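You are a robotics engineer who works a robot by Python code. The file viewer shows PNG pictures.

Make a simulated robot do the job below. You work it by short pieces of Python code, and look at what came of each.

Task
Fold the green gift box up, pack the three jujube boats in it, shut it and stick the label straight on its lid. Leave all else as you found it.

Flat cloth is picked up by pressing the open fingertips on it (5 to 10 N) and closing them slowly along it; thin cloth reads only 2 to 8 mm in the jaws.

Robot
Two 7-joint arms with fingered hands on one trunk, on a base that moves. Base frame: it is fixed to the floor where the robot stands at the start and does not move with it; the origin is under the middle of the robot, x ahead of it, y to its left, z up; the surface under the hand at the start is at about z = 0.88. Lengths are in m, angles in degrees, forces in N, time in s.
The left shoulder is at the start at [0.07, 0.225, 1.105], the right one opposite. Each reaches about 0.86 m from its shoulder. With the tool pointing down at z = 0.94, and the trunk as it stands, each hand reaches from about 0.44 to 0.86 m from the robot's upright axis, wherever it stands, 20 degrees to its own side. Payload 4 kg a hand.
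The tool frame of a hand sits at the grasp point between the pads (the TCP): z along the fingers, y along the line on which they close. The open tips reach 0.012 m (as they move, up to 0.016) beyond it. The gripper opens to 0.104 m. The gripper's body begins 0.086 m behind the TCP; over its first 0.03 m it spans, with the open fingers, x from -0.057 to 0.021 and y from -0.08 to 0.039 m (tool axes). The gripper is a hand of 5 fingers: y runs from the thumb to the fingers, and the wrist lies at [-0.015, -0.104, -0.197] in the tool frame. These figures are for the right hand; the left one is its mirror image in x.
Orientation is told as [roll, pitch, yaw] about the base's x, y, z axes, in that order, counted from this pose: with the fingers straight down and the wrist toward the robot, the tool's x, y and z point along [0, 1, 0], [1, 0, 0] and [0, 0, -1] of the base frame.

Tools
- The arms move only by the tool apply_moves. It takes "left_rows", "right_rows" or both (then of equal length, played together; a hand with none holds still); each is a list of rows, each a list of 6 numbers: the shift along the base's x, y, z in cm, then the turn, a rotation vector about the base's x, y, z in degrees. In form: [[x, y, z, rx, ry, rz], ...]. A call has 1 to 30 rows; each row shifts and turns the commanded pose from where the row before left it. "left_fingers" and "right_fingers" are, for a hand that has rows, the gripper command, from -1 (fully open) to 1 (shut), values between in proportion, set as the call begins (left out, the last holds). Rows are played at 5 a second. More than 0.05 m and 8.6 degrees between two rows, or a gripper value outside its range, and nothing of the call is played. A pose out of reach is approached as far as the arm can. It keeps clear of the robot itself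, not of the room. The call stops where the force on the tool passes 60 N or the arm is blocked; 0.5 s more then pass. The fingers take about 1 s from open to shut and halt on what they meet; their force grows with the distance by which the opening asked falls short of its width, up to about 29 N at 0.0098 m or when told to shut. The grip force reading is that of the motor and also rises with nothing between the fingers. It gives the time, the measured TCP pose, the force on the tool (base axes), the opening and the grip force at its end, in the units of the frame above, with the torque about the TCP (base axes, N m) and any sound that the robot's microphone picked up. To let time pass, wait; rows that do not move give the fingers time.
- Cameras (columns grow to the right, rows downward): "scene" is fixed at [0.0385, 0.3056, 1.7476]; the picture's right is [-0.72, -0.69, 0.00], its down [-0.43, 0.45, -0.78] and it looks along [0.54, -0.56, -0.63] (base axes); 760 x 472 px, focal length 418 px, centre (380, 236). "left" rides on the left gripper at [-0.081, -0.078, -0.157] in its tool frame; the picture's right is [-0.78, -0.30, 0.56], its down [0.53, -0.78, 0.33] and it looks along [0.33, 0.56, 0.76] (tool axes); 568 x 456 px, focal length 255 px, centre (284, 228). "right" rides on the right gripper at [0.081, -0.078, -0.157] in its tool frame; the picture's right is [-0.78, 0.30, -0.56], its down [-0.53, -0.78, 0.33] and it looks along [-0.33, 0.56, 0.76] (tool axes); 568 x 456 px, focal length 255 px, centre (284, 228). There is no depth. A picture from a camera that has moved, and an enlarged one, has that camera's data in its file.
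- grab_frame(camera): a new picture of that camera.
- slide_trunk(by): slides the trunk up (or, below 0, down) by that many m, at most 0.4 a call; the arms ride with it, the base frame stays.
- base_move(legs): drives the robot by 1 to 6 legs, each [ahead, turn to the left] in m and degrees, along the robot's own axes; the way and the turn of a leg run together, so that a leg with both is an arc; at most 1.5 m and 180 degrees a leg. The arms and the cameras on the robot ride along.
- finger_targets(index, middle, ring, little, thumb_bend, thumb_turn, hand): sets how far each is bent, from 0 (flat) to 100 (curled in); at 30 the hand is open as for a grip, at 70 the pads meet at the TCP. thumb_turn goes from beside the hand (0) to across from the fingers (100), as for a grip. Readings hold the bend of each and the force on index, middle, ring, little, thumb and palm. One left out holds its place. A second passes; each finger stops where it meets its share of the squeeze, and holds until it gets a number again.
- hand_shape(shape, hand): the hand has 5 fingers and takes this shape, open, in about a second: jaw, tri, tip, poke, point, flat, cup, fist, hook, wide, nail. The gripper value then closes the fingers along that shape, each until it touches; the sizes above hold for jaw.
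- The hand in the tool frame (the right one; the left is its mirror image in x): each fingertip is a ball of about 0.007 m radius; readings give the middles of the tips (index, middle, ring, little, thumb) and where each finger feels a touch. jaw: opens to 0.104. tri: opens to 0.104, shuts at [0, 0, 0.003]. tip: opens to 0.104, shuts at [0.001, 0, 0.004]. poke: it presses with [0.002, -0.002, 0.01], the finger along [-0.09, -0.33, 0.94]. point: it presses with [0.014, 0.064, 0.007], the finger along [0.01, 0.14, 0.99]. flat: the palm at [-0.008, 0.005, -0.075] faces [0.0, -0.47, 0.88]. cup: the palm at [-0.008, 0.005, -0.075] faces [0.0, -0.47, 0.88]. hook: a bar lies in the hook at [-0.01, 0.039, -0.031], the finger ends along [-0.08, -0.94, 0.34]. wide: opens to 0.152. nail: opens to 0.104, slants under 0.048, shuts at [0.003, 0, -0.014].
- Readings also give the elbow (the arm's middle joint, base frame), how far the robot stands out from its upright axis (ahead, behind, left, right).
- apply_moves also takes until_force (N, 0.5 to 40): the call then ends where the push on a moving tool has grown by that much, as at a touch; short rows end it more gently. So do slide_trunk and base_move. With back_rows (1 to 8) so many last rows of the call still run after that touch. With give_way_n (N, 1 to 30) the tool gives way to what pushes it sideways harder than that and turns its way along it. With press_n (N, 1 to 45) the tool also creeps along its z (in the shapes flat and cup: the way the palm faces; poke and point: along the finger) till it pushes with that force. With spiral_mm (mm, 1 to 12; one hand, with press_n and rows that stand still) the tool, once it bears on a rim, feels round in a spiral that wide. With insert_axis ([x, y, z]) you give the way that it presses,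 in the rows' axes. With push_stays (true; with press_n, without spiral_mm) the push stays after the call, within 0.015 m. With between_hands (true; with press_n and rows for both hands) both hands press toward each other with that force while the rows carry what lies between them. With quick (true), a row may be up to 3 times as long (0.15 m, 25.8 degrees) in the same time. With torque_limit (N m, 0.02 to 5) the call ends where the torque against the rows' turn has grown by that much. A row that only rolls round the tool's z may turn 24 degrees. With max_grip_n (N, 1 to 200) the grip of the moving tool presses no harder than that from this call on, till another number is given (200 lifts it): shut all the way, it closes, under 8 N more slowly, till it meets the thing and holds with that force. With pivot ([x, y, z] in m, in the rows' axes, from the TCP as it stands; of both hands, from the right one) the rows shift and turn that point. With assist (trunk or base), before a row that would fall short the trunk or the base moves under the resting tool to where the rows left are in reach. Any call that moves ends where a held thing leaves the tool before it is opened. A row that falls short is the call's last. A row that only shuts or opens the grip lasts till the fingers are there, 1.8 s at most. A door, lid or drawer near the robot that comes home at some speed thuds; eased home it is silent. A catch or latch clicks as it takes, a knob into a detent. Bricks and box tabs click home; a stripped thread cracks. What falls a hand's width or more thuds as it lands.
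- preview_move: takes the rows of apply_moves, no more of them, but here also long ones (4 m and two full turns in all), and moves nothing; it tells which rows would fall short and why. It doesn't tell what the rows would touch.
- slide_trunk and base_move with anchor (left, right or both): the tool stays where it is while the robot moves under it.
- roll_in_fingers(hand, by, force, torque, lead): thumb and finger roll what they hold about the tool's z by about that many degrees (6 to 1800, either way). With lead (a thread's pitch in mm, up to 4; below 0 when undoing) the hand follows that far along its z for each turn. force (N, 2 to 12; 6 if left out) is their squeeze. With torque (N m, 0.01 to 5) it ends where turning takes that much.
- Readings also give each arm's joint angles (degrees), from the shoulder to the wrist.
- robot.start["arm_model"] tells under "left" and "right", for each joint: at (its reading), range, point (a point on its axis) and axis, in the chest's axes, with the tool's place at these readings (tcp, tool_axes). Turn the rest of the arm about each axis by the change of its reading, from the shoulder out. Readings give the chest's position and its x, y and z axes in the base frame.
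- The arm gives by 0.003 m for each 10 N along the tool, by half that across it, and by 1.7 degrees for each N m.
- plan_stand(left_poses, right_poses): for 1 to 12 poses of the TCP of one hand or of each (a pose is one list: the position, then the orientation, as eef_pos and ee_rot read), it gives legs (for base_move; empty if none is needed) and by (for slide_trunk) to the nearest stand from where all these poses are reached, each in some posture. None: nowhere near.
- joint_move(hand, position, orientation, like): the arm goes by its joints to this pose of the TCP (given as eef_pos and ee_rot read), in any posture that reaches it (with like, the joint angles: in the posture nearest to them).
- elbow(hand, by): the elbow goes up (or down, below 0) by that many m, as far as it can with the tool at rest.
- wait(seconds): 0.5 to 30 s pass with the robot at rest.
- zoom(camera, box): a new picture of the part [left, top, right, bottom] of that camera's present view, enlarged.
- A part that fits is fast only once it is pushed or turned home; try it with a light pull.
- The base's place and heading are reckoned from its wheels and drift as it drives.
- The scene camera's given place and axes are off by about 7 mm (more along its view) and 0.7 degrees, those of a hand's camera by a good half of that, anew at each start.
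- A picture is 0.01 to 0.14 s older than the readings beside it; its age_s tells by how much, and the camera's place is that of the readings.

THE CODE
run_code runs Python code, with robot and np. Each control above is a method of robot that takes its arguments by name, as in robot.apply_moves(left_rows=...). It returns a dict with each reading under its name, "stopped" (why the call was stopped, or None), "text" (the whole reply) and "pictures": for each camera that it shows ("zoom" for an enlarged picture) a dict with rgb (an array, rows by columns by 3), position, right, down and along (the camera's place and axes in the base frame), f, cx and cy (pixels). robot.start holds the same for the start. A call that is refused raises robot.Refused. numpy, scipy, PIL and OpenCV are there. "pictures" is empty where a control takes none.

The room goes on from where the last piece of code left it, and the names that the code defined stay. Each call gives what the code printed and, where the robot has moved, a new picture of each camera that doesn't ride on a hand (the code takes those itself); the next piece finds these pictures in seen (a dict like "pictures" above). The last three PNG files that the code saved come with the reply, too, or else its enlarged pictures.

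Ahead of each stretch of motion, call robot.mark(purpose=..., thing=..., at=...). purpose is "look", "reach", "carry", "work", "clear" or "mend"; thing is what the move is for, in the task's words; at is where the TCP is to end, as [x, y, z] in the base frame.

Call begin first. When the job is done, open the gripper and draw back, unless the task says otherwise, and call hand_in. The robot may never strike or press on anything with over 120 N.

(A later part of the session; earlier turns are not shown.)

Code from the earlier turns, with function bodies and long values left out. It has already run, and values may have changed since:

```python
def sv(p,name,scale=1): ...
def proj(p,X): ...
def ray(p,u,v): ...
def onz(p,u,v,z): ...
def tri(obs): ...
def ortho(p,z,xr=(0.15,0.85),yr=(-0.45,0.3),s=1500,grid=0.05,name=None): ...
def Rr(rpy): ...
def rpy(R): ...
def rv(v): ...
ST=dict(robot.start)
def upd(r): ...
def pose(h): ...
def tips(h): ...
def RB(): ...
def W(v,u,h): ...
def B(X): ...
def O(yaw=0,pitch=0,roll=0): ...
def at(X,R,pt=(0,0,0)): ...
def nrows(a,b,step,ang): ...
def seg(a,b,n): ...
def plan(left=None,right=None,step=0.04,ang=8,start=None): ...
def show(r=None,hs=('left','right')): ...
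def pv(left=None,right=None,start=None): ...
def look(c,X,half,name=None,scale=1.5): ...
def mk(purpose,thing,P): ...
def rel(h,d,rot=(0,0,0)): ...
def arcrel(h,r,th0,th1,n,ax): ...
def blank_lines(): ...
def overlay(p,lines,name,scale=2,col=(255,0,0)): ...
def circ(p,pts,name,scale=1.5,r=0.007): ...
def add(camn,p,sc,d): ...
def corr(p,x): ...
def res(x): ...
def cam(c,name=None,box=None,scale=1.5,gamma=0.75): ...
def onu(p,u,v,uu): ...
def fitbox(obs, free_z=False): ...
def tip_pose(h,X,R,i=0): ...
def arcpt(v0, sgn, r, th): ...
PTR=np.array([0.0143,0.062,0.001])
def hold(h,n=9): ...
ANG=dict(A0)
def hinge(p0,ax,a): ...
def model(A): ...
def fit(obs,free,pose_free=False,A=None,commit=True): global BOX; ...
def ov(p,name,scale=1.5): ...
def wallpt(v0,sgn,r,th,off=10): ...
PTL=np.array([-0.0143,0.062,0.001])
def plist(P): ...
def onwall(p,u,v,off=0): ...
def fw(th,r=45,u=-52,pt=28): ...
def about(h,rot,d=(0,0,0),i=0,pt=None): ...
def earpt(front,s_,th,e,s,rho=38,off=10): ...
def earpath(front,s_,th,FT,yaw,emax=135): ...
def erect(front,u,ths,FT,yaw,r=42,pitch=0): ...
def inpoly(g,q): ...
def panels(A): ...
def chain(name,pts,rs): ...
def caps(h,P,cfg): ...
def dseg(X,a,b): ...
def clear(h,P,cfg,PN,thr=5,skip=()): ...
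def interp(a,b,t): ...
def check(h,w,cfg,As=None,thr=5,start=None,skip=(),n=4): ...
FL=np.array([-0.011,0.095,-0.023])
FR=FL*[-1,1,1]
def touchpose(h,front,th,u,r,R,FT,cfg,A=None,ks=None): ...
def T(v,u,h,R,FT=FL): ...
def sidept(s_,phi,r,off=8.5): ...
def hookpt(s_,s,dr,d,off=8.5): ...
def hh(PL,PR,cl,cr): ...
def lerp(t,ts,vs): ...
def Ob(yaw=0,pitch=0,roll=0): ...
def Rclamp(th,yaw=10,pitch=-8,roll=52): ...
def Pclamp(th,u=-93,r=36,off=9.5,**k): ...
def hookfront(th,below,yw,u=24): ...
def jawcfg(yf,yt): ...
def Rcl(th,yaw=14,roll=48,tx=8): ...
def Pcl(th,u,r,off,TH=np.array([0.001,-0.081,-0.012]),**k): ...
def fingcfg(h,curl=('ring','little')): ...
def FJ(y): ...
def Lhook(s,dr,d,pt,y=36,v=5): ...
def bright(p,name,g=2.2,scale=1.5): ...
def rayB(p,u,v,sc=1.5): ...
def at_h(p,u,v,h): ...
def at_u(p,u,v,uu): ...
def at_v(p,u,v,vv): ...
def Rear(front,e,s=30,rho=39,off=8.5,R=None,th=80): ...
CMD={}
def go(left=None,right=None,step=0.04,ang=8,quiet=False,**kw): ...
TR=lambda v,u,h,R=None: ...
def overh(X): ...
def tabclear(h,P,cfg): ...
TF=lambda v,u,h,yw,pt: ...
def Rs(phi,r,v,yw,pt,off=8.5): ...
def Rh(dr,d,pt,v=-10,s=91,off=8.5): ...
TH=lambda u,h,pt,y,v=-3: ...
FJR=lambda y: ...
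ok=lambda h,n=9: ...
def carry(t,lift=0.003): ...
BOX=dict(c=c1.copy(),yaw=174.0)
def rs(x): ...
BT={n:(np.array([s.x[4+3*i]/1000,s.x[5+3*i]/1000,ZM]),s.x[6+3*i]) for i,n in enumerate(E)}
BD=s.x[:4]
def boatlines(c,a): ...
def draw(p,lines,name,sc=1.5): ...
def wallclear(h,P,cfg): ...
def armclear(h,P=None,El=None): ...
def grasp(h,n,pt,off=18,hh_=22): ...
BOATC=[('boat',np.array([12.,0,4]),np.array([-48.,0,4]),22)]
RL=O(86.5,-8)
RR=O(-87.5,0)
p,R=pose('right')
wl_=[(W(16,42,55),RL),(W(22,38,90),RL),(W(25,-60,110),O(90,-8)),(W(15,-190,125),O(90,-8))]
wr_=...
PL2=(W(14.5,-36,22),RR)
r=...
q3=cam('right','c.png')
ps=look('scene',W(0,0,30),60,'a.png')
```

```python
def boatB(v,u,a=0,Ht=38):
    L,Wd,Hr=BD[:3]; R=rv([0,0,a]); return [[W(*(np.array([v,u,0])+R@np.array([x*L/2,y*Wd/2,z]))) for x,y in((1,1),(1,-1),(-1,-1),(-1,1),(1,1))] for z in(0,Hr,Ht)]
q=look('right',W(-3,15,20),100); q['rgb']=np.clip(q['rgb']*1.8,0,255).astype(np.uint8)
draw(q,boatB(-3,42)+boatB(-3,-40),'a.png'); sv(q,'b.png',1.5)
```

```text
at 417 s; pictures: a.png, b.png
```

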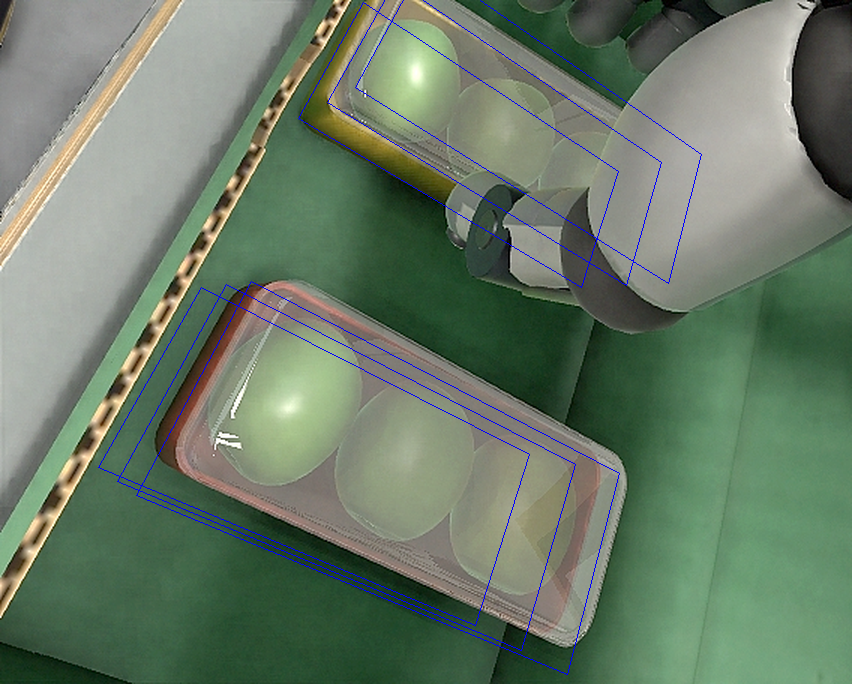

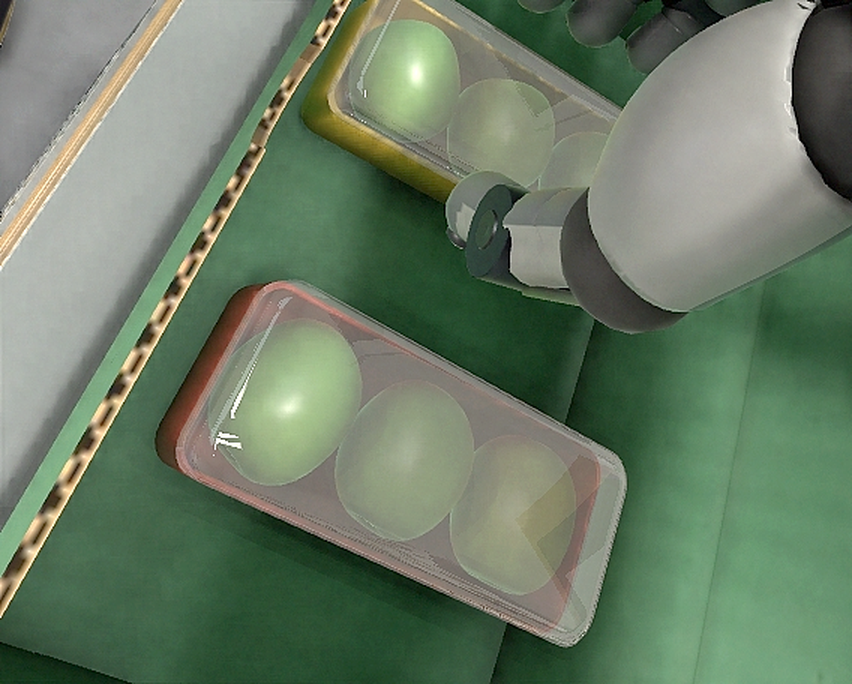

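```python
print('red rim front',at_h(q,182,435,21),at_h(q,245,305,21),'back',at_h(q,598,475,21),at_h(q,566,605,21))
print('red rim sides',at_h(q,300,288,21),at_h(q,580,447,21),at_h(q,200,487,21),at_h(q,530,628,21))
print('red bottom front',at_h(q,160,425,0.5),at_h(q,222,305,0.5))
for Ht in (32,35,38): print('top back',Ht,at_h(q,625,490,Ht),at_h(q,588,620,Ht))
print('crease',at_h(q,590,325,0),at_h(q,503,635,0))
print('yel front',at_h(q,330,85,21),at_h(q,360,15,21),'side',at_h(q,350,125,21),at_h(q,450,180,21),'bottom',at_h(q,320,138,0.5),at_h(q,440,203,0.5))
```

```text
red rim front [39.  50.2 21. ] [40.1 25.1 21. ] back [-58.8  23.1  21. ] [-59.6  49.9  21. ]
red rim sides [31.  17.3 21. ] [-51.3  19.5  21. ] [31.  56.5 21. ] [-51.8  56.4  21. ]
red bottom front [38.8 50.   0.5] [39.6 24.6  0.5]
top back 32 [-59.1  24.9  32. ] [-58.   50.8  32. ]
top back 35 [-56.7  25.3  35. ] [-55.6  50.8  35. ]
top back 38 [-54.3  25.7  38. ] [-53.3  50.8  38. ]
crease [-58.  -13.3   0. ] [-59.9  60.3   0. ]
yel front [ 47.2 -25.2  21. ] [ 49.2 -44.8  21. ] side [ 38.2 -19.4  21. ] [  8.7 -20.7  21. ] bottom [ 38.1 -19.6   0.5] [  0.2 -21.1   0.5]
at 417 s; pictures: none, as the robot has not moved
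```

```python
BD[0]=98.5; BD[1]=38; BD[3]=33
CMD['right']=None; RS=O(-90,0)
w=[(W(19,-2,58),RS),(W(19,-1,34.5),RS)]; Pp=(W(12,-28.5,34.5),RS)
check('right',w+[Pp],jawcfg(7,7),thr=8)
mk('work','yellow jujube boat, slid aside',Pp)
r=go(right=w[:1],step=0.012,right_fingers=1,max_grip_n=4)
print(ST['right_fingertips'])
r=go(right=w[1:],step=0.008)
if not r['stopped'] and np.linalg.norm(ST['right_ft_force'])<5: r=go(right=[Pp],step=0.006)
q=look('right',W(-3,-10,20),130); q['rgb']=np.clip(q['rgb']*1.6,0,255).astype(np.uint8); draw(q,boatB(-10,37.5,0,33)+boatB(-8,-63.5,0,33),'a.png')
ps=look('scene',W(0,0,30),60,'b.png')
```

```text
0 {'wrist-tuck': 7.4}
1 {}
2 {'wrist-tuck': 4.5}
stopped: None t 418.5
  > right joints allow a turn about the tool's z of: [210.0, -160.0]
right tcpB [20.4 -2.3 58.1] rot [-0.3, 0.0, 83.3] F(box) [-0.4  1.7 -0.3] gap 0.014 ff [0.0, 0.0, 0.1, 0.0, 0.1, 0.0]
   index [ 26.7 -15.7  54. ] mid [  9.1 -15.6  53.7] thumb [20.2 13.9 55. ] q [99.5, 48.4, -94.1, 115.2, 115.5, -57.5, -32.3]
[[0.0063, 0.0135, 0.0041], [-0.0113, 0.0133, 0.0045], [-0.0283, 0.0128, 0.0002], [-0.043, 0.0133, -0.0122], [-0.0001, -0.0162, 0.0031]]
stopped: None t 419.9
  > right joints allow a turn about the tool's z of: [170.0, -160.0]
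right tcpB [17.6 -2.3 35.7] rot [-0.4, -0.1, 83.3] F(box) [0.5 0.5 4.7] gap 0.0 ff [0.0, 4.9, 0.1, 0.0, 0.1, 0.0]
   index [23.2 -7.3 31.4] mid [ 6.1 -4.4 32.9] thumb [17.4  2.9 32.7] q [96.8, 48.5, -95.1, 115.2, 113.1, -55.6, -33.2]
stopped: None t 421.1
  > right joints allow a turn about the tool's z of: [170.0, -150.0]
right tcpB [ 11.3 -29.   35.5] rot [-0.3, 0.0, 83.3] F(box) [-0.6  1.3  3.2] gap 0.0 ff [0.0, 5.6, 0.1, 0.1, 0.0, 0.0]
   index [ 18.  -33.1  31.2] mid [  0.6 -29.5  32.3] thumb [ 11.7 -22.9  32.9] q [96.6, 43.6, -94.8, 113.1, 111.6, -54.6, -30.1]
at 421 s; pictures: scene, a.png, b.png
```

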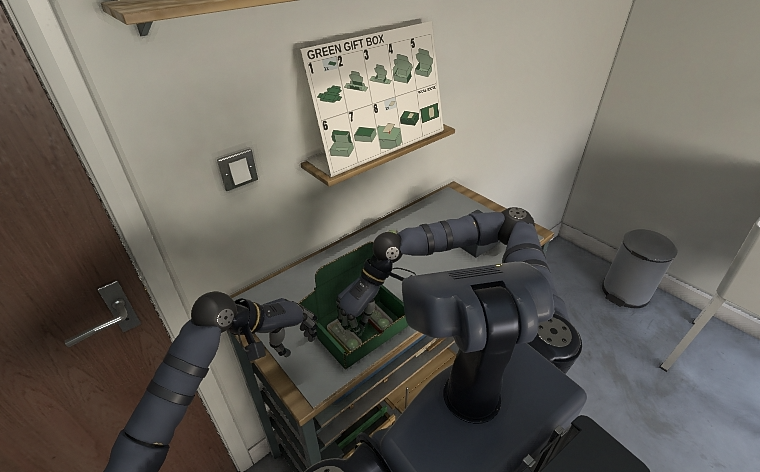

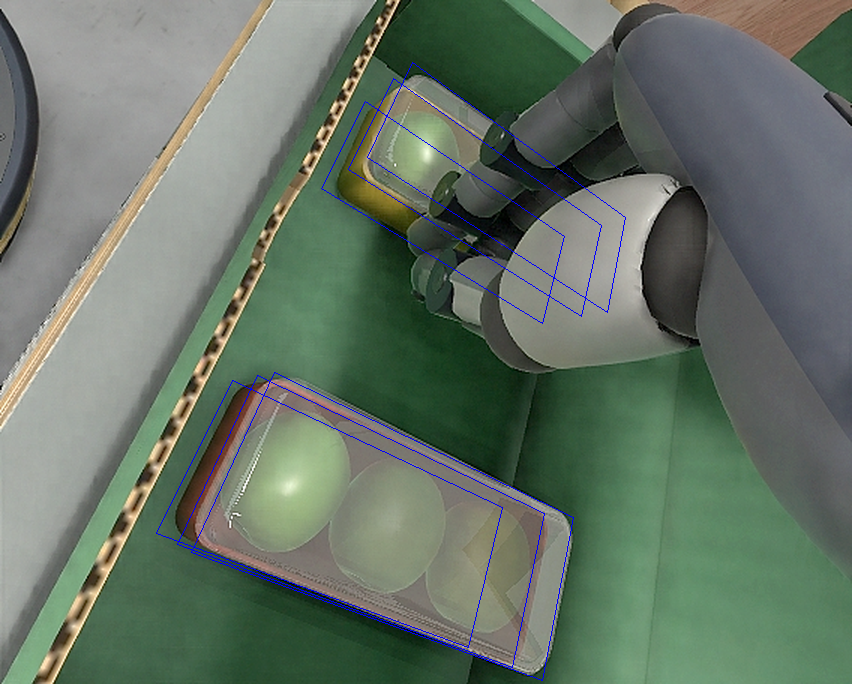

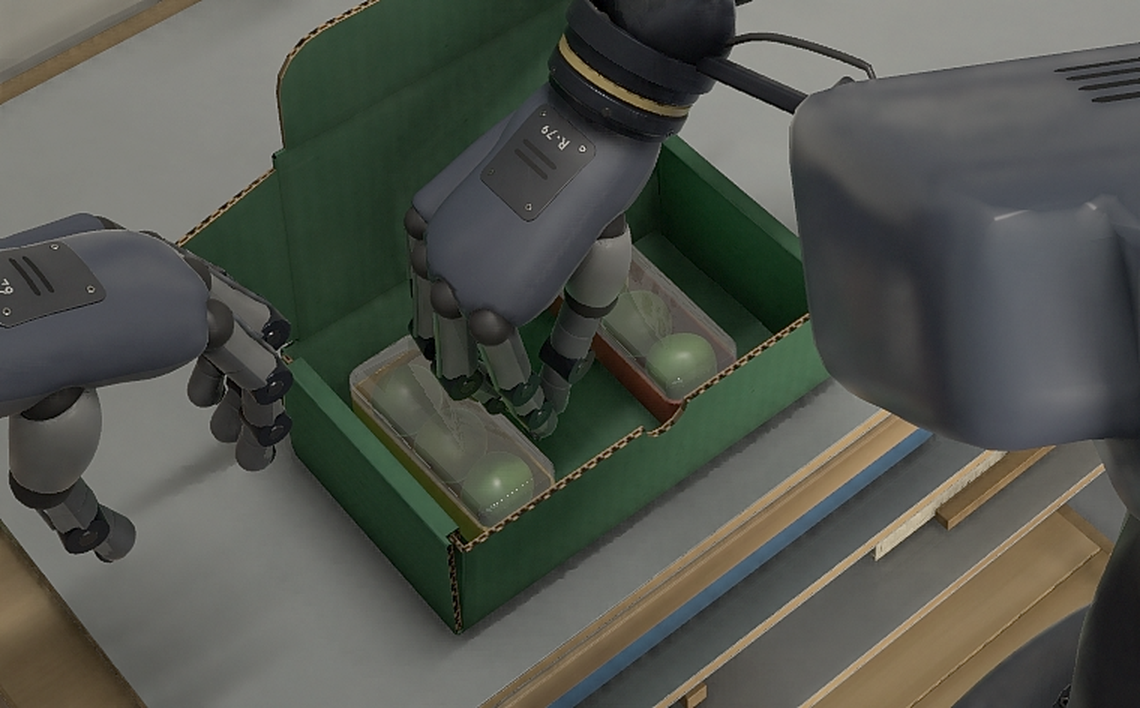

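```python
CMD['right']=None; CMD['left']=None
GW=grasp('right','wht',0,hh_=24); GWu=(GW[0]+[0,0,0.05],GW[1])
RLs=rv(RB()@np.array([0,5.,0]))@O(90,0)
wr_=[(W(16,-20,50),RS),(W(24,10,88),RS),(W(28,190,105),RS),(np.array([0.60,-0.45,1.0]),Rr([0,0,62])),(GWu[0]+[-0.01,0,0.015],GWu[1]),GWu]
wl_=[(W(20,-110,108),O(90,-4)),(W(14,-15,85),RLs),(W(5,-2,55),RLs),(W(4,-1,35.5),RLs)]; Pp=(W(5,30,35.5),RLs)
check('right',wr_,jawcfg(7,7),thr=8); check('left',wl_+[Pp],jawcfg(7,7),thr=8)
mk('reach','white jujube boat',GWu)
r=go(right=wr_[:3],step=0.035)
if not r['stopped']:
    r=go(right=wr_[3:],left=wl_[:3],step=0.03,left_fingers=1,right_fingers=0.0,max_grip_n=4)
q3=look('right',BT['wht'][0],90); draw(q3,boatlines(*BT['wht']),'c.png')
CMD['left']=None
if not r['stopped']:
    mk('work','red jujube boat, slid aside',Pp)
    r=go(left=wl_[3:],step=0.008)
    if not r['stopped'] and np.linalg.norm(ST['left_ft_force'])<7: r=go(left=[Pp],step=0.006)
q=look('left',W(-3,10,20),130); q['rgb']=np.clip(q['rgb']*1.6,0,255).astype(np.uint8); draw(q,boatB(-10,63,0,33)+boatB(-10,-62,0,33),'a.png')
ps=look('scene',W(0,0,30),60,'b.png')
```

```text
0 {'wrist-tuck': 5.5}
1 {}
2 {}
3 {}
4 {}
5 {}
0 {}
1 {}
2 {}
3 {}
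4 {}
stopped: None t 423.5
  > right joints allow a turn about the tool's z of: [220.0, -130.0]
right tcpB [ 30.4 190.9 104.8] rot [0.3, -0.1, 82.8] F(box) [-0.5 -0.4  0.3] gap 0.0 ff [0.1, 0.0, 0.0, 0.1, 0.0, 0.0]
   index [ 37.1 186.8 100.6] mid [ 19.1 189.4 100.8] thumb [ 30.8 197.  102.2] q [99.8, 72.7, -86.4, 107.1, 127.8, -81.2, -56.9]
stopped: None t 426.3
  > left joints allow a turn about the tool's z of: [170.0, -170.0]
  > right joints allow a turn about the tool's z of: [170.0, -30.0]
left tcpB [ 6.9 -3.1 55.3] rot [5.2, 0.0, -97.1] F(box) [ 0.5 -0.3  0.7] gap 0.0001 ff [0.0, 0.0, 0.0, 0.0, 0.0, 0.0]
   index [13.3  1.  50.6] mid [-4.8  2.  53.1] thumb [ 6.7 -8.5 53.5] q [76.0, 19.2, -68.2, 107.7, 79.3, -72.8, -4.2]
right tcpB [-203.   269.6   72. ] rot [0.2, -0.2, 42.7] F(box) [ 0.8 -0.4  0.6] gap 0.0503 ff [0.0, 0.1, 0.1, 0.0, 0.0, 0.0]
   index [-219.4  240.9   68.3] mid [-232.6  251.5   68.8] thumb [-181.3  294.8   69.1] q [95.4, 48.9, -90.7, 57.9, 118.1, -68.6, -47.7]
stopped: None t 427.2
  > left joints allow a turn about the tool's z of: [170.0, -170.0]
left tcpB [ 1.7  1.1 37.7] rot [5.0, 0.0, -96.5] F(box) [0.2 0.1 1.8] gap 0.0001 ff [0.0, 2.2, 0.1, 0.0, 0.0, 0.0]
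   index [ 8.1  5.3 33.1] mid [-10.3   4.7  36.1] thumb [ 1.6 -4.3 35.9] q [74.2, 19.0, -69.5, 106.8, 77.2, -71.2, -4.7]
stopped: None t 428.8
  > left joints allow a turn about the tool's z of: [130.0, -160.0]
left tcpB [ 4.2 30.9 35.4] rot [5.1, 0.0, -96.4] F(box) [-0.4 -0.9  2.9] gap 0.0001 ff [0.1, 4.4, 0.1, 0.0, 0.0, 0.1]
   index [10.5 35.1 30.7] mid [-7.6 34.1 34. ] thumb [ 4.1 25.5 33.6] q [74.8, 14.0, -70.6, 103.2, 75.3, -71.0, -3.2]
at 429 s; pictures: scene, c.png, a.png, b.png
```

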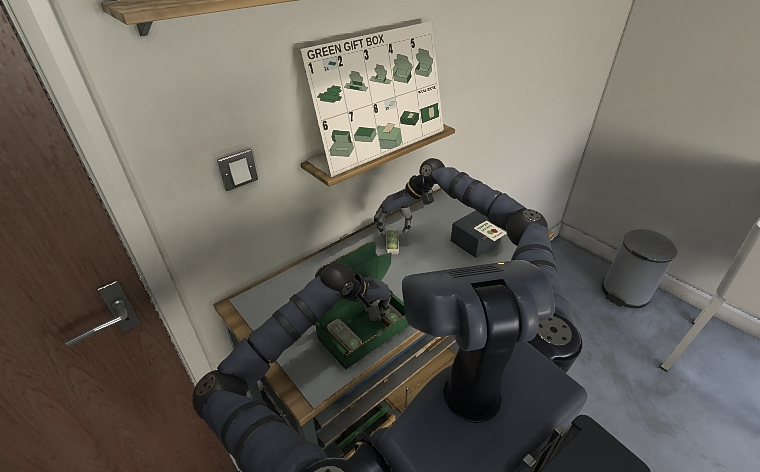

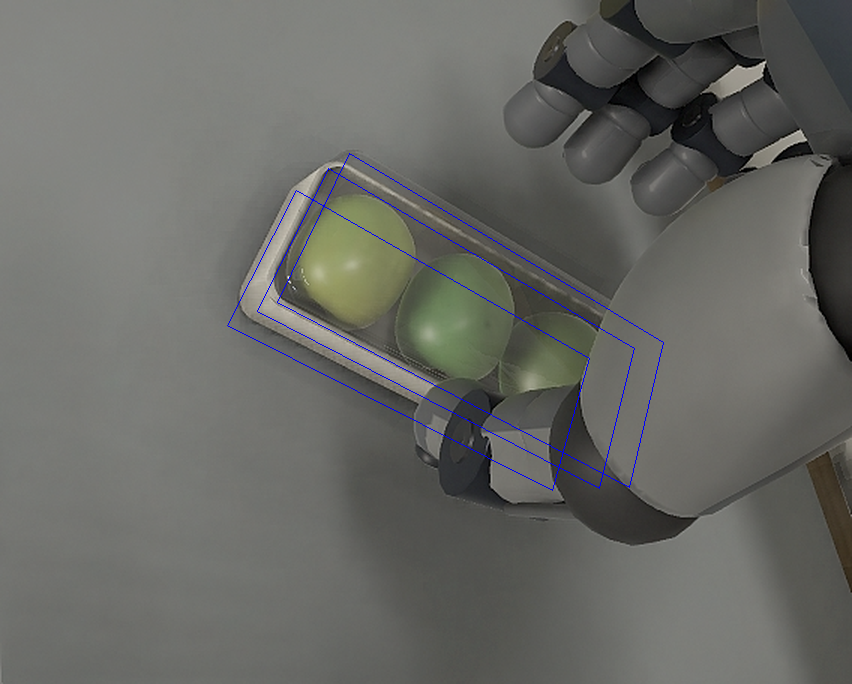

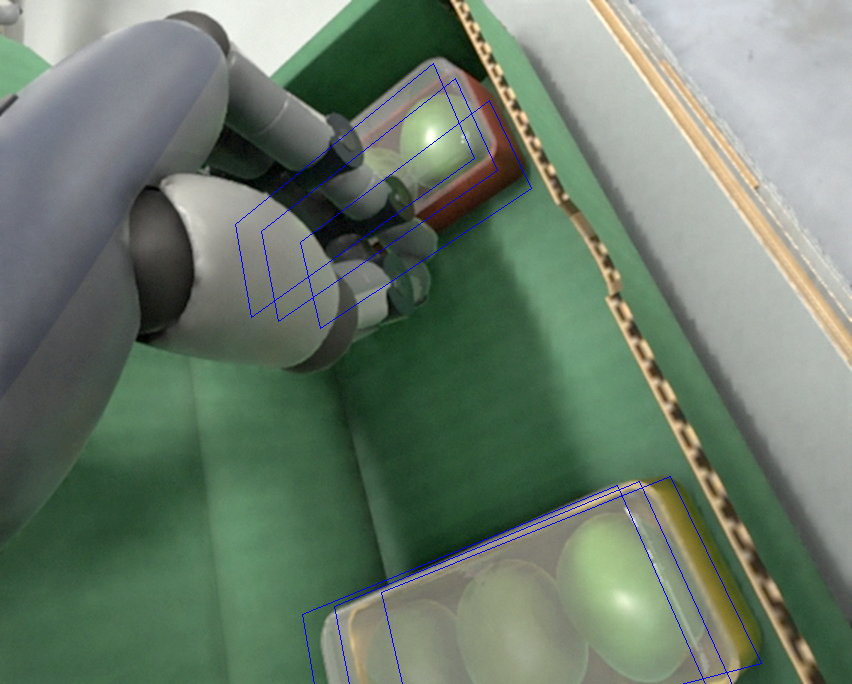

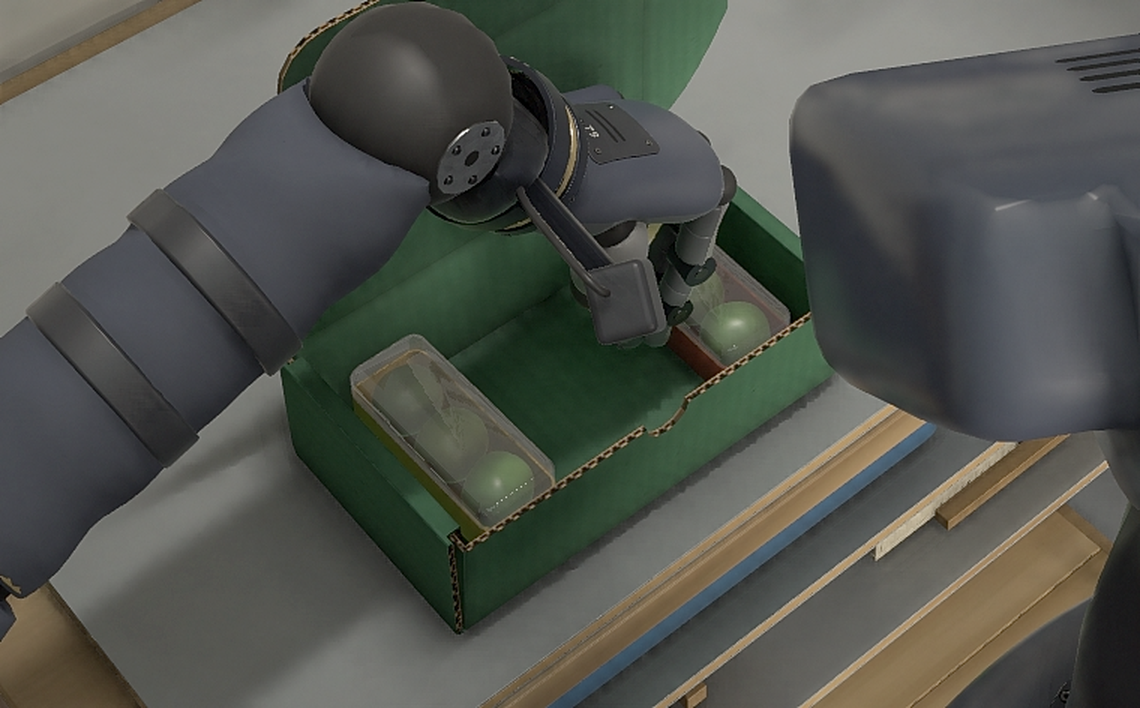

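```python
CMD['right']=None; CMD['left']=None
GW=grasp('right','wht',0,hh_=24); GW=(GW[0]+GW[1]@np.array([0,0.002,0]),GW[1])
wl_=[(W(6,22,48),RLs),(W(18,-10,88),RLs),(W(22,-130,115),O(90,-10)),(W(0,-235,105),O(90,-25))]
check('left',wl_,jawcfg(7,7),thr=8)
mk('reach','white jujube boat',GW)
p,R=pose('right')
r=go(left=wl_,right=[(p+(GW[0]-p)*t,GW[1]) for t in(0.15,0.4,0.75,1)],step=0.035)
if not r['stopped'] and np.linalg.norm(ST['right_ft_force'])<3:
    r=upd(robot.apply_moves(right_rows=[[0]*6],right_fingers=1,max_grip_n=12)); show(r,['right']); print(ST['right_fingertips'],ST['right_touch'])
q3=look('right',BT['wht'][0],90); draw(q3,boatlines(*BT['wht']),'c.png')
ps=look('scene',W(0,0,30),60); draw(ps,boatB(-8,64,0,33)+boatB(-10,-62,0,33),'b.png')
```

```text
0 {}
1 {}
2 {}
3 {}
stopped: None t 431.6
  > left joints allow a turn about the tool's z of: [150.0, -190.0]
  > right joints allow a turn about the tool's z of: [170.0, -30.0]
left tcpB [  -1.9 -233.9  106.5] rot [-0.1, -25.1, -97.0] F(box) [-0.1  0.1 -0.4] gap 0.0001 ff [0.0, 0.0, 0.0, 0.0, 0.1, 0.0]
   index [   4.5 -227.7  104.6] mid [ -12.4 -227.7  105.6] thumb [  -2.  -236.5  102.2] q [51.4, 62.0, -37.4, 113.8, 123.6, -66.5, -45.7]
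right tcpB [-206.1  268.1   17.9] rot [-0.3, 0.3, 42.8] F(box) [ 0.4 -0.2  0.3] gap 0.0503 ff [0.1, 0.1, 0.0, 0.1, 0.0, 0.1]
   index [-222.5  239.4   13.8] mid [-235.7  249.9   14.5] thumb [-184.5  293.3   15.3] q [92.0, 48.6, -94.1, 58.2, 119.8, -62.7, -50.4]
stopped: None t 433.0
  > right joints allow a turn about the tool's z of: [170.0, -30.0]
right tcpB [-206.1  267.7   18.3] rot [-0.3, 0.3, 42.8] F(box) [-0.4  0.6 -0.1] gap 0.0336 ff [5.7, 2.5, 1.6, 0.7, 10.5, 0.0]
   index [-217.   245.2   13.5] mid [-229.2  257.6   15.8] thumb [-189.7  284.7   15.8] q [92.1, 48.6, -94.1, 58.2, 119.8, -62.8, -50.4]
[[0.0063, 0.0242, 0.0047], [-0.0111, 0.0226, 0.0025], [-0.0267, 0.0232, -0.0002], [-0.0427, 0.0222, -0.0121], [0.0015, -0.0236, 0.0027]] [[0.0062, 0.0187, 0.0045], [-0.0111, 0.018, 0.0029], [-0.0275, 0.0177, -0.0008], [-0.042, 0.0164, -0.0117], [0.001, -0.0197, 0.0028]]
at 433 s; pictures: scene, c.png, b.png
```

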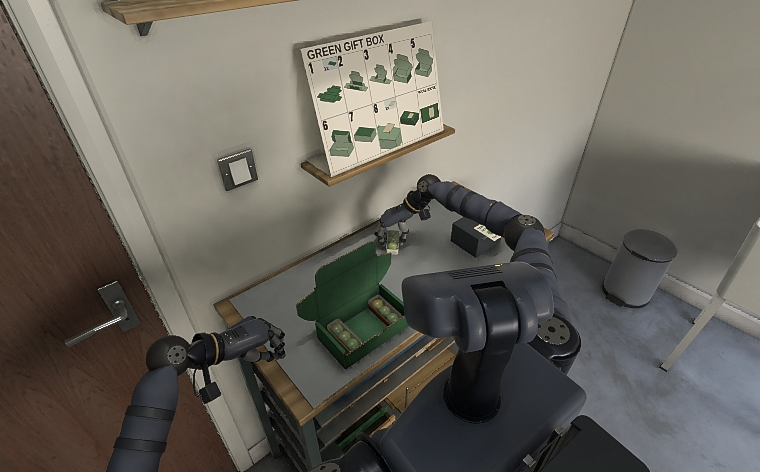

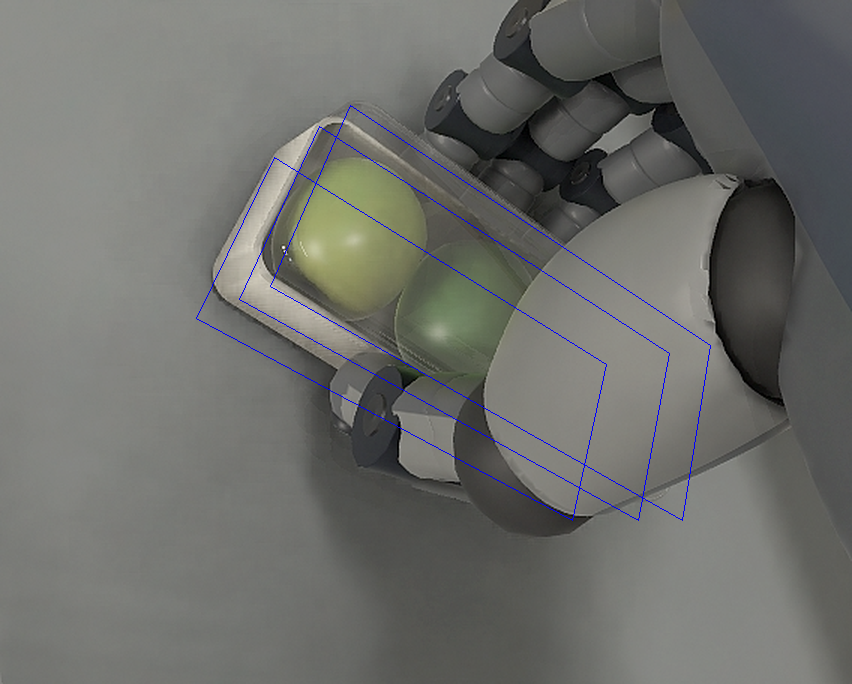

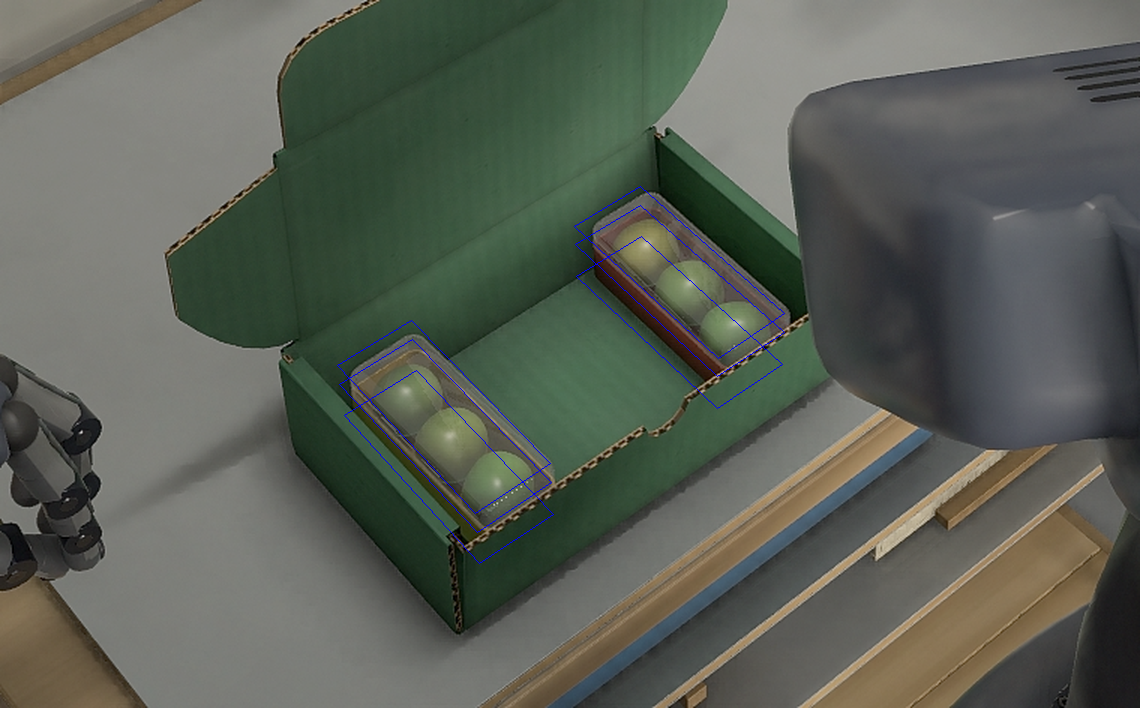

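```python
import inspect
print(BOX,ANG,CMD)
p=look('scene',W(0,0,40),130,'a.png')
```

```text
{'c': array([ 0.54104047, -0.16668841,  0.89046446]), 'yaw': np.float64(173.12282606303006)} {'f': np.float64(87.35389259362076), 'b': np.float64(87.75207049344716), 'l': np.float64(3.3968485517689135), 't': 5, 'dL': np.float64(-3.8479246936418274), 'dR': np.float64(-4.716168310844497), 'eFL': 90, 'eFR': 90, 'eBL': 90, 'eBR': 90, 'sL': 90, 'sL2': 90, 'sL3': 90, 'sR': 90, 'sR2': 90, 'sR3': 90, 'tx': 0, 'ty': 0, 'dz': 0} {'right': (array([ 0.71353379, -0.45795205,  0.9115    ]), array([[-0.68022406,  0.73300425,  0.        ],
       [ 0.73300425,  0.68022406,  0.        ],
       [ 0.        ,  0.        , -1.        ]])), 'left': (array([0.56917968, 0.0666208 , 0.99546446]), array([[ 0.99280512, -0.1085225 , -0.05060487],
       [-0.11974132, -0.89978702, -0.41957758],
       [ 0.        ,  0.42261826, -0.90630779]]))}
at 433 s; pictures: a.png
```

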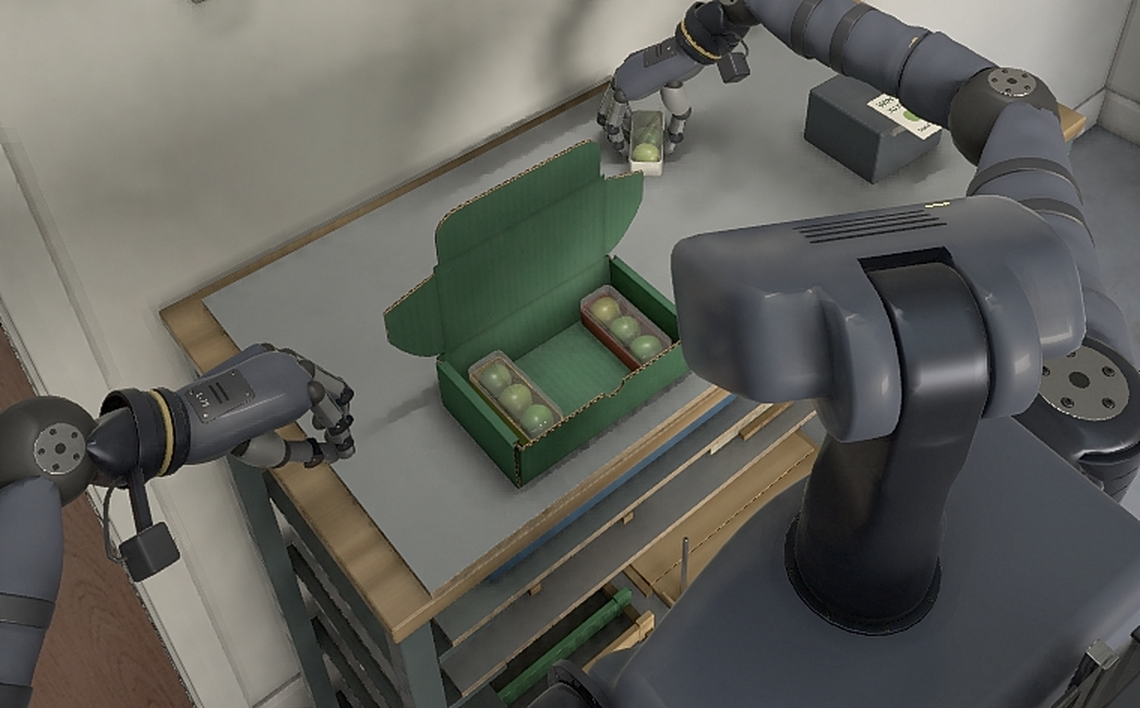

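```python
print(BOATC, PTL,PTR,FL,FR)
show(None)
```

```text
[('boat', array([12.,  0.,  4.]), array([-48.,   0.,   4.]), 22)] [-0.0143  0.062   0.001 ] [0.0143 0.062  0.001 ] [-0.011  0.095 -0.023] [ 0.011  0.095 -0.023]
left tcpB [  -1.6 -234.3  106.4] rot [0.0, -25.0, -97.0] F(box) [ 0.8  0.2 -1. ] gap 0.0001 ff [0.0, 0.0, 0.0, 0.0, 0.1, 0.1]
   index [   4.7 -228.1  104.5] mid [ -12.2 -228.1  105.5] thumb [  -1.7 -236.9  102.1] q [51.4, 61.9, -37.5, 113.8, 123.5, -66.6, -45.5]
right tcpB [-206.1  267.7   18.3] rot [-0.3, 0.3, 42.8] F(box) [-0.4  0.6 -0.1] gap 0.0336 ff [5.7, 2.5, 1.6, 0.7, 10.5, 0.0]
   index [-217.   245.2   13.5] mid [-229.2  257.6   15.8] thumb [-189.7  284.7   15.8] q [92.1, 48.6, -94.1, 58.2, 119.8, -62.8, -50.4]
at 433 s; pictures: none, as the robot has not moved
```

```python
p0,R0=CMD['right']
w=[(p0+[0,0,0.045],R0),(np.array([0.60,-0.44,1.0]),Rr([0,0,70])),(W(28,190,105),RR),(W(25,60,100),RR),(W(22,2,90),RR)]
r=pv(right=w)
check('right',w+[(W(20,2,40),RR),(W(12,2,21),RR)],jawcfg(24,24)+BOATC,thr=8)
```

```text
every row is in reach
right fingertips at the last pose, as now bent (base frame): [[0.516, -0.143, 0.977], [0.533, -0.145, 0.978], [0.549, -0.146, 0.981], [0.564, -0.148, 0.993], [0.517, -0.191, 0.978]]
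0 {'boat-table': 7.2}
1 {}
2 {}
3 {}
4 {}
5 {'boat-front': 5.7}
6 {'boat-floor': -6.5, 'boat-front': 7.5, 'boat-back': 0.8, 'wrist-tuck': 2.6, 'boat-table': -2.0, 'wrist-lid': 7.1}
at 433 s; pictures: scene
```

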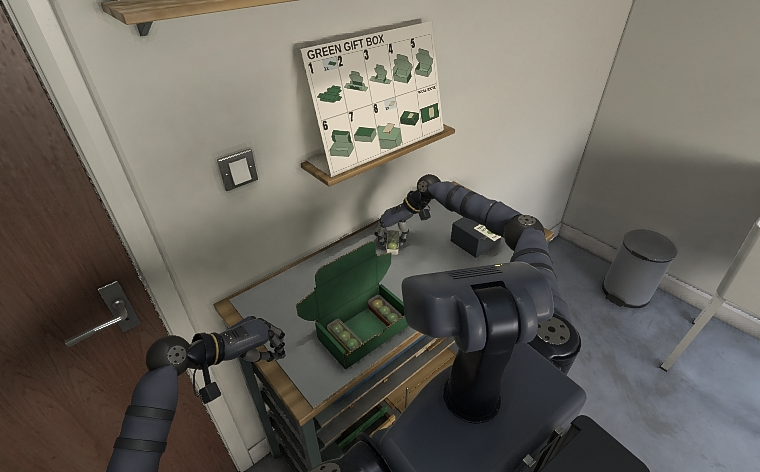

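```python
mk('carry','white jujube boat',W(12,2,21))
r=go(right=w,step=0.035)
p=look('scene',W(0,0,50),60,'a.png'); pl=cam('left','b.png'); pr=cam('right','c.png')
```

```text
stopped: None t 436.9
  > right joints allow a turn about the tool's z of: [220.0, -160.0]
right tcpB [20.9  2.9 88.6] rot [0.1, 0.3, 85.5] F(box) [-0.4 -0.1  0. ] gap 0.0323 ff [5.8, 2.7, 1.8, 1.0, 11.5, 0.1]
   index [ 27.3 -19.7  84.2] mid [ 10.8 -20.1  86. ] thumb [20.  27.7 86.3] q [101.0, 48.3, -90.9, 113.5, 119.5, -62.5, -34.3]
at 437 s; pictures: scene, a.png, b.png, c.png
```

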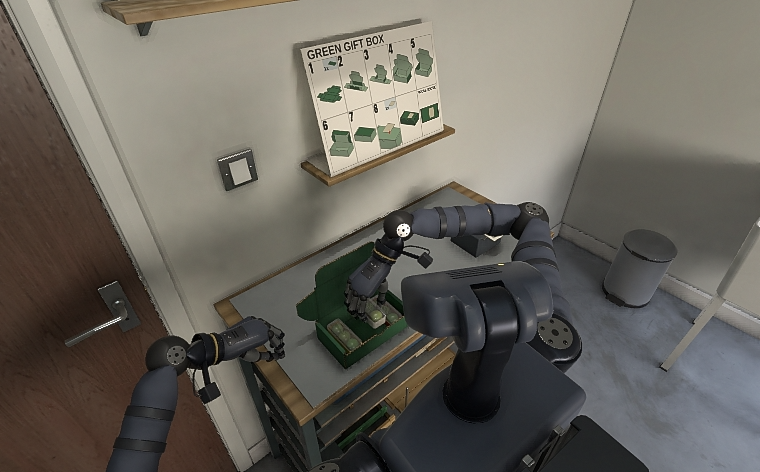

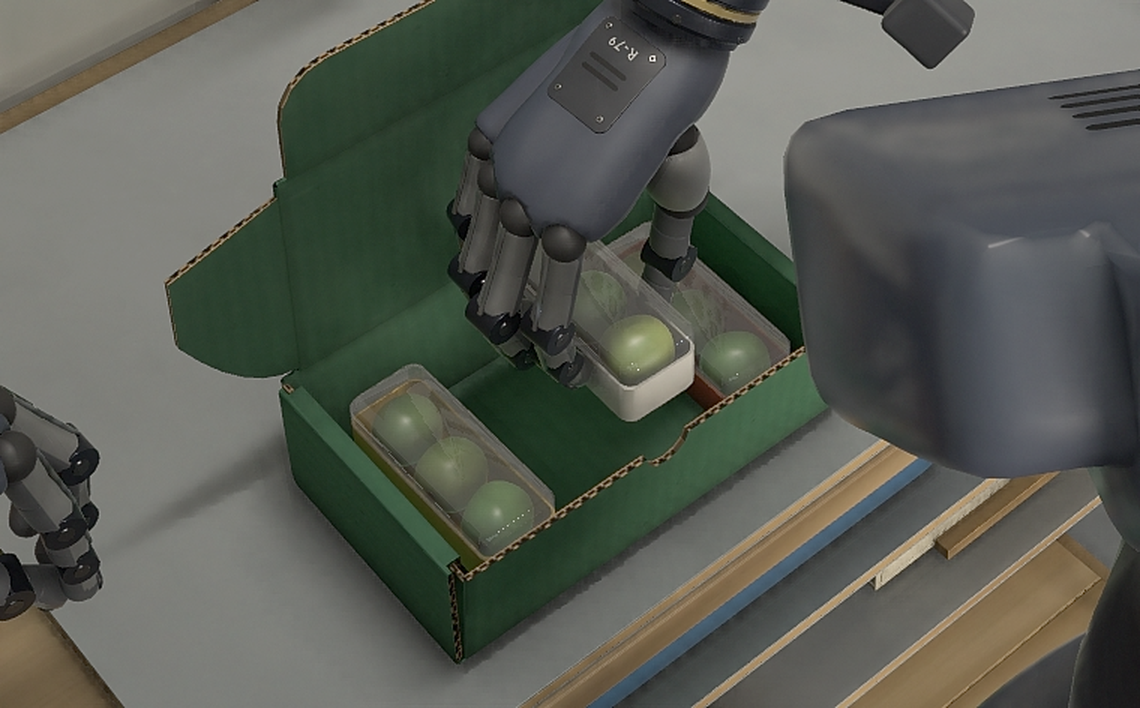

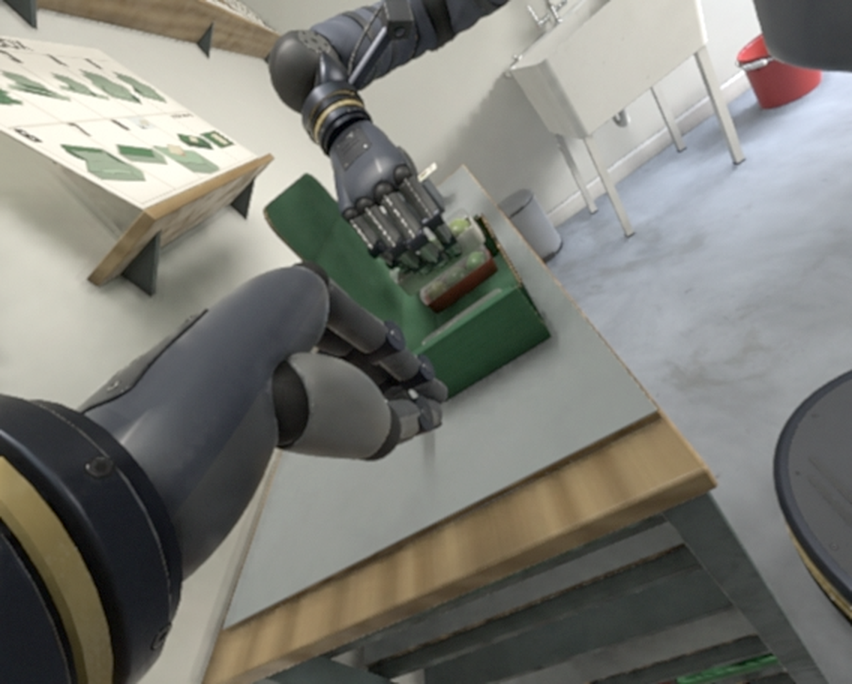

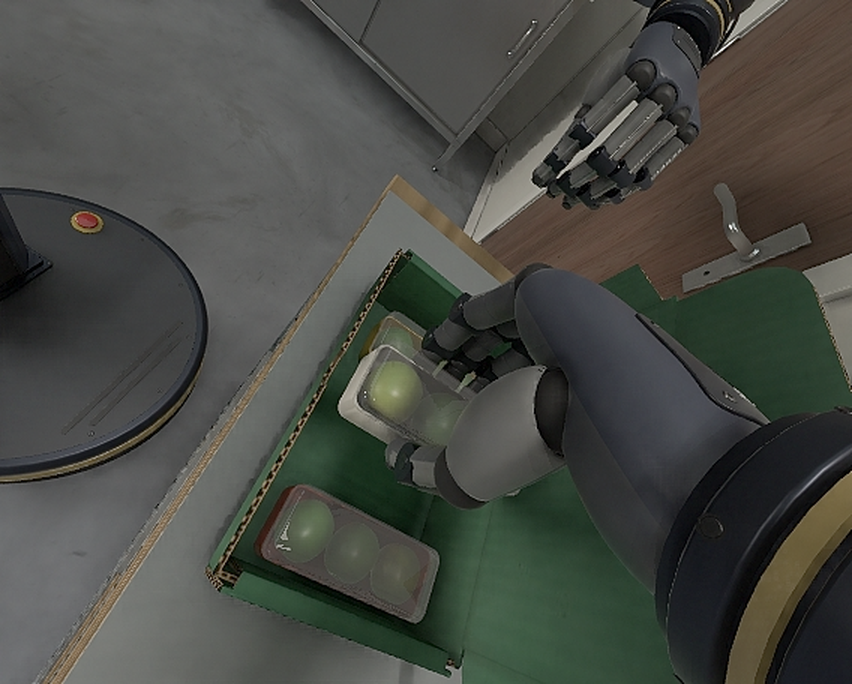

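```python
print(at_h(p,693,352,88.5),at_h(p,628,390,88.5),at_h(pr,382,346,88.5),at_h(pr,354,404,88.5))
print(at_h(p,693,385,67.5),at_h(p,630,420,67.5))
```

```text
[55.9 18.5 88.5] [ 54.2 -13.8  88.5] [ 51.2 -13.5  88.5] [50.4 19.9 88.5]
[55.4 19.  67.5] [ 52.8 -12.   67.5]
at 437 s; pictures: none, as the robot has not moved
```

```python
r=go(right=[(W(19.5,2,60),RR),(W(18,2,45),RR),(W(11,2,27),RR)],step=0.02,until_force=4)
if not r['stopped']:
    r=go(right=[(W(11,2,19),RR)],step=0.004,until_force=2.5)
p=look('scene',W(0,0,40),60,'a.png'); pr=cam('right','c.png')
```

```text
stopped: None t 439.9
  > right joints allow a turn about the tool's z of: [210.0, -160.0]
right tcpB [10.1  1.1 22. ] rot [0.0, 0.0, 85.5] F(box) [ 0.7  0.8 -1.1] gap 0.032 ff [6.0, 3.4, 1.1, 0.9, 11.2, 0.0]
   index [ 16.4 -21.5  17.7] mid [ -0.1 -22.5  18. ] thumb [ 9.1 25.9 19.5] q [94.6, 47.6, -94.9, 112.6, 113.9, -56.6, -37.8]
stopped: None t 440.5
  > right joints allow a turn about the tool's z of: [210.0, -160.0]
right tcpB [11.2  2.1 21.1] rot [-0.1, 0.1, 85.9] F(box) [ 0.1 -0.3 -0.2] gap 0.0322 ff [6.1, 3.2, 1.0, 0.9, 11.2, 0.0]
   index [ 17.7 -20.5  16.8] mid [  1.1 -21.6  17.1] thumb [10.1 26.8 18.7] q [94.3, 47.7, -94.9, 112.6, 113.9, -56.7, -38.5]
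at 440 s; pictures: scene, a.png, c.png
```

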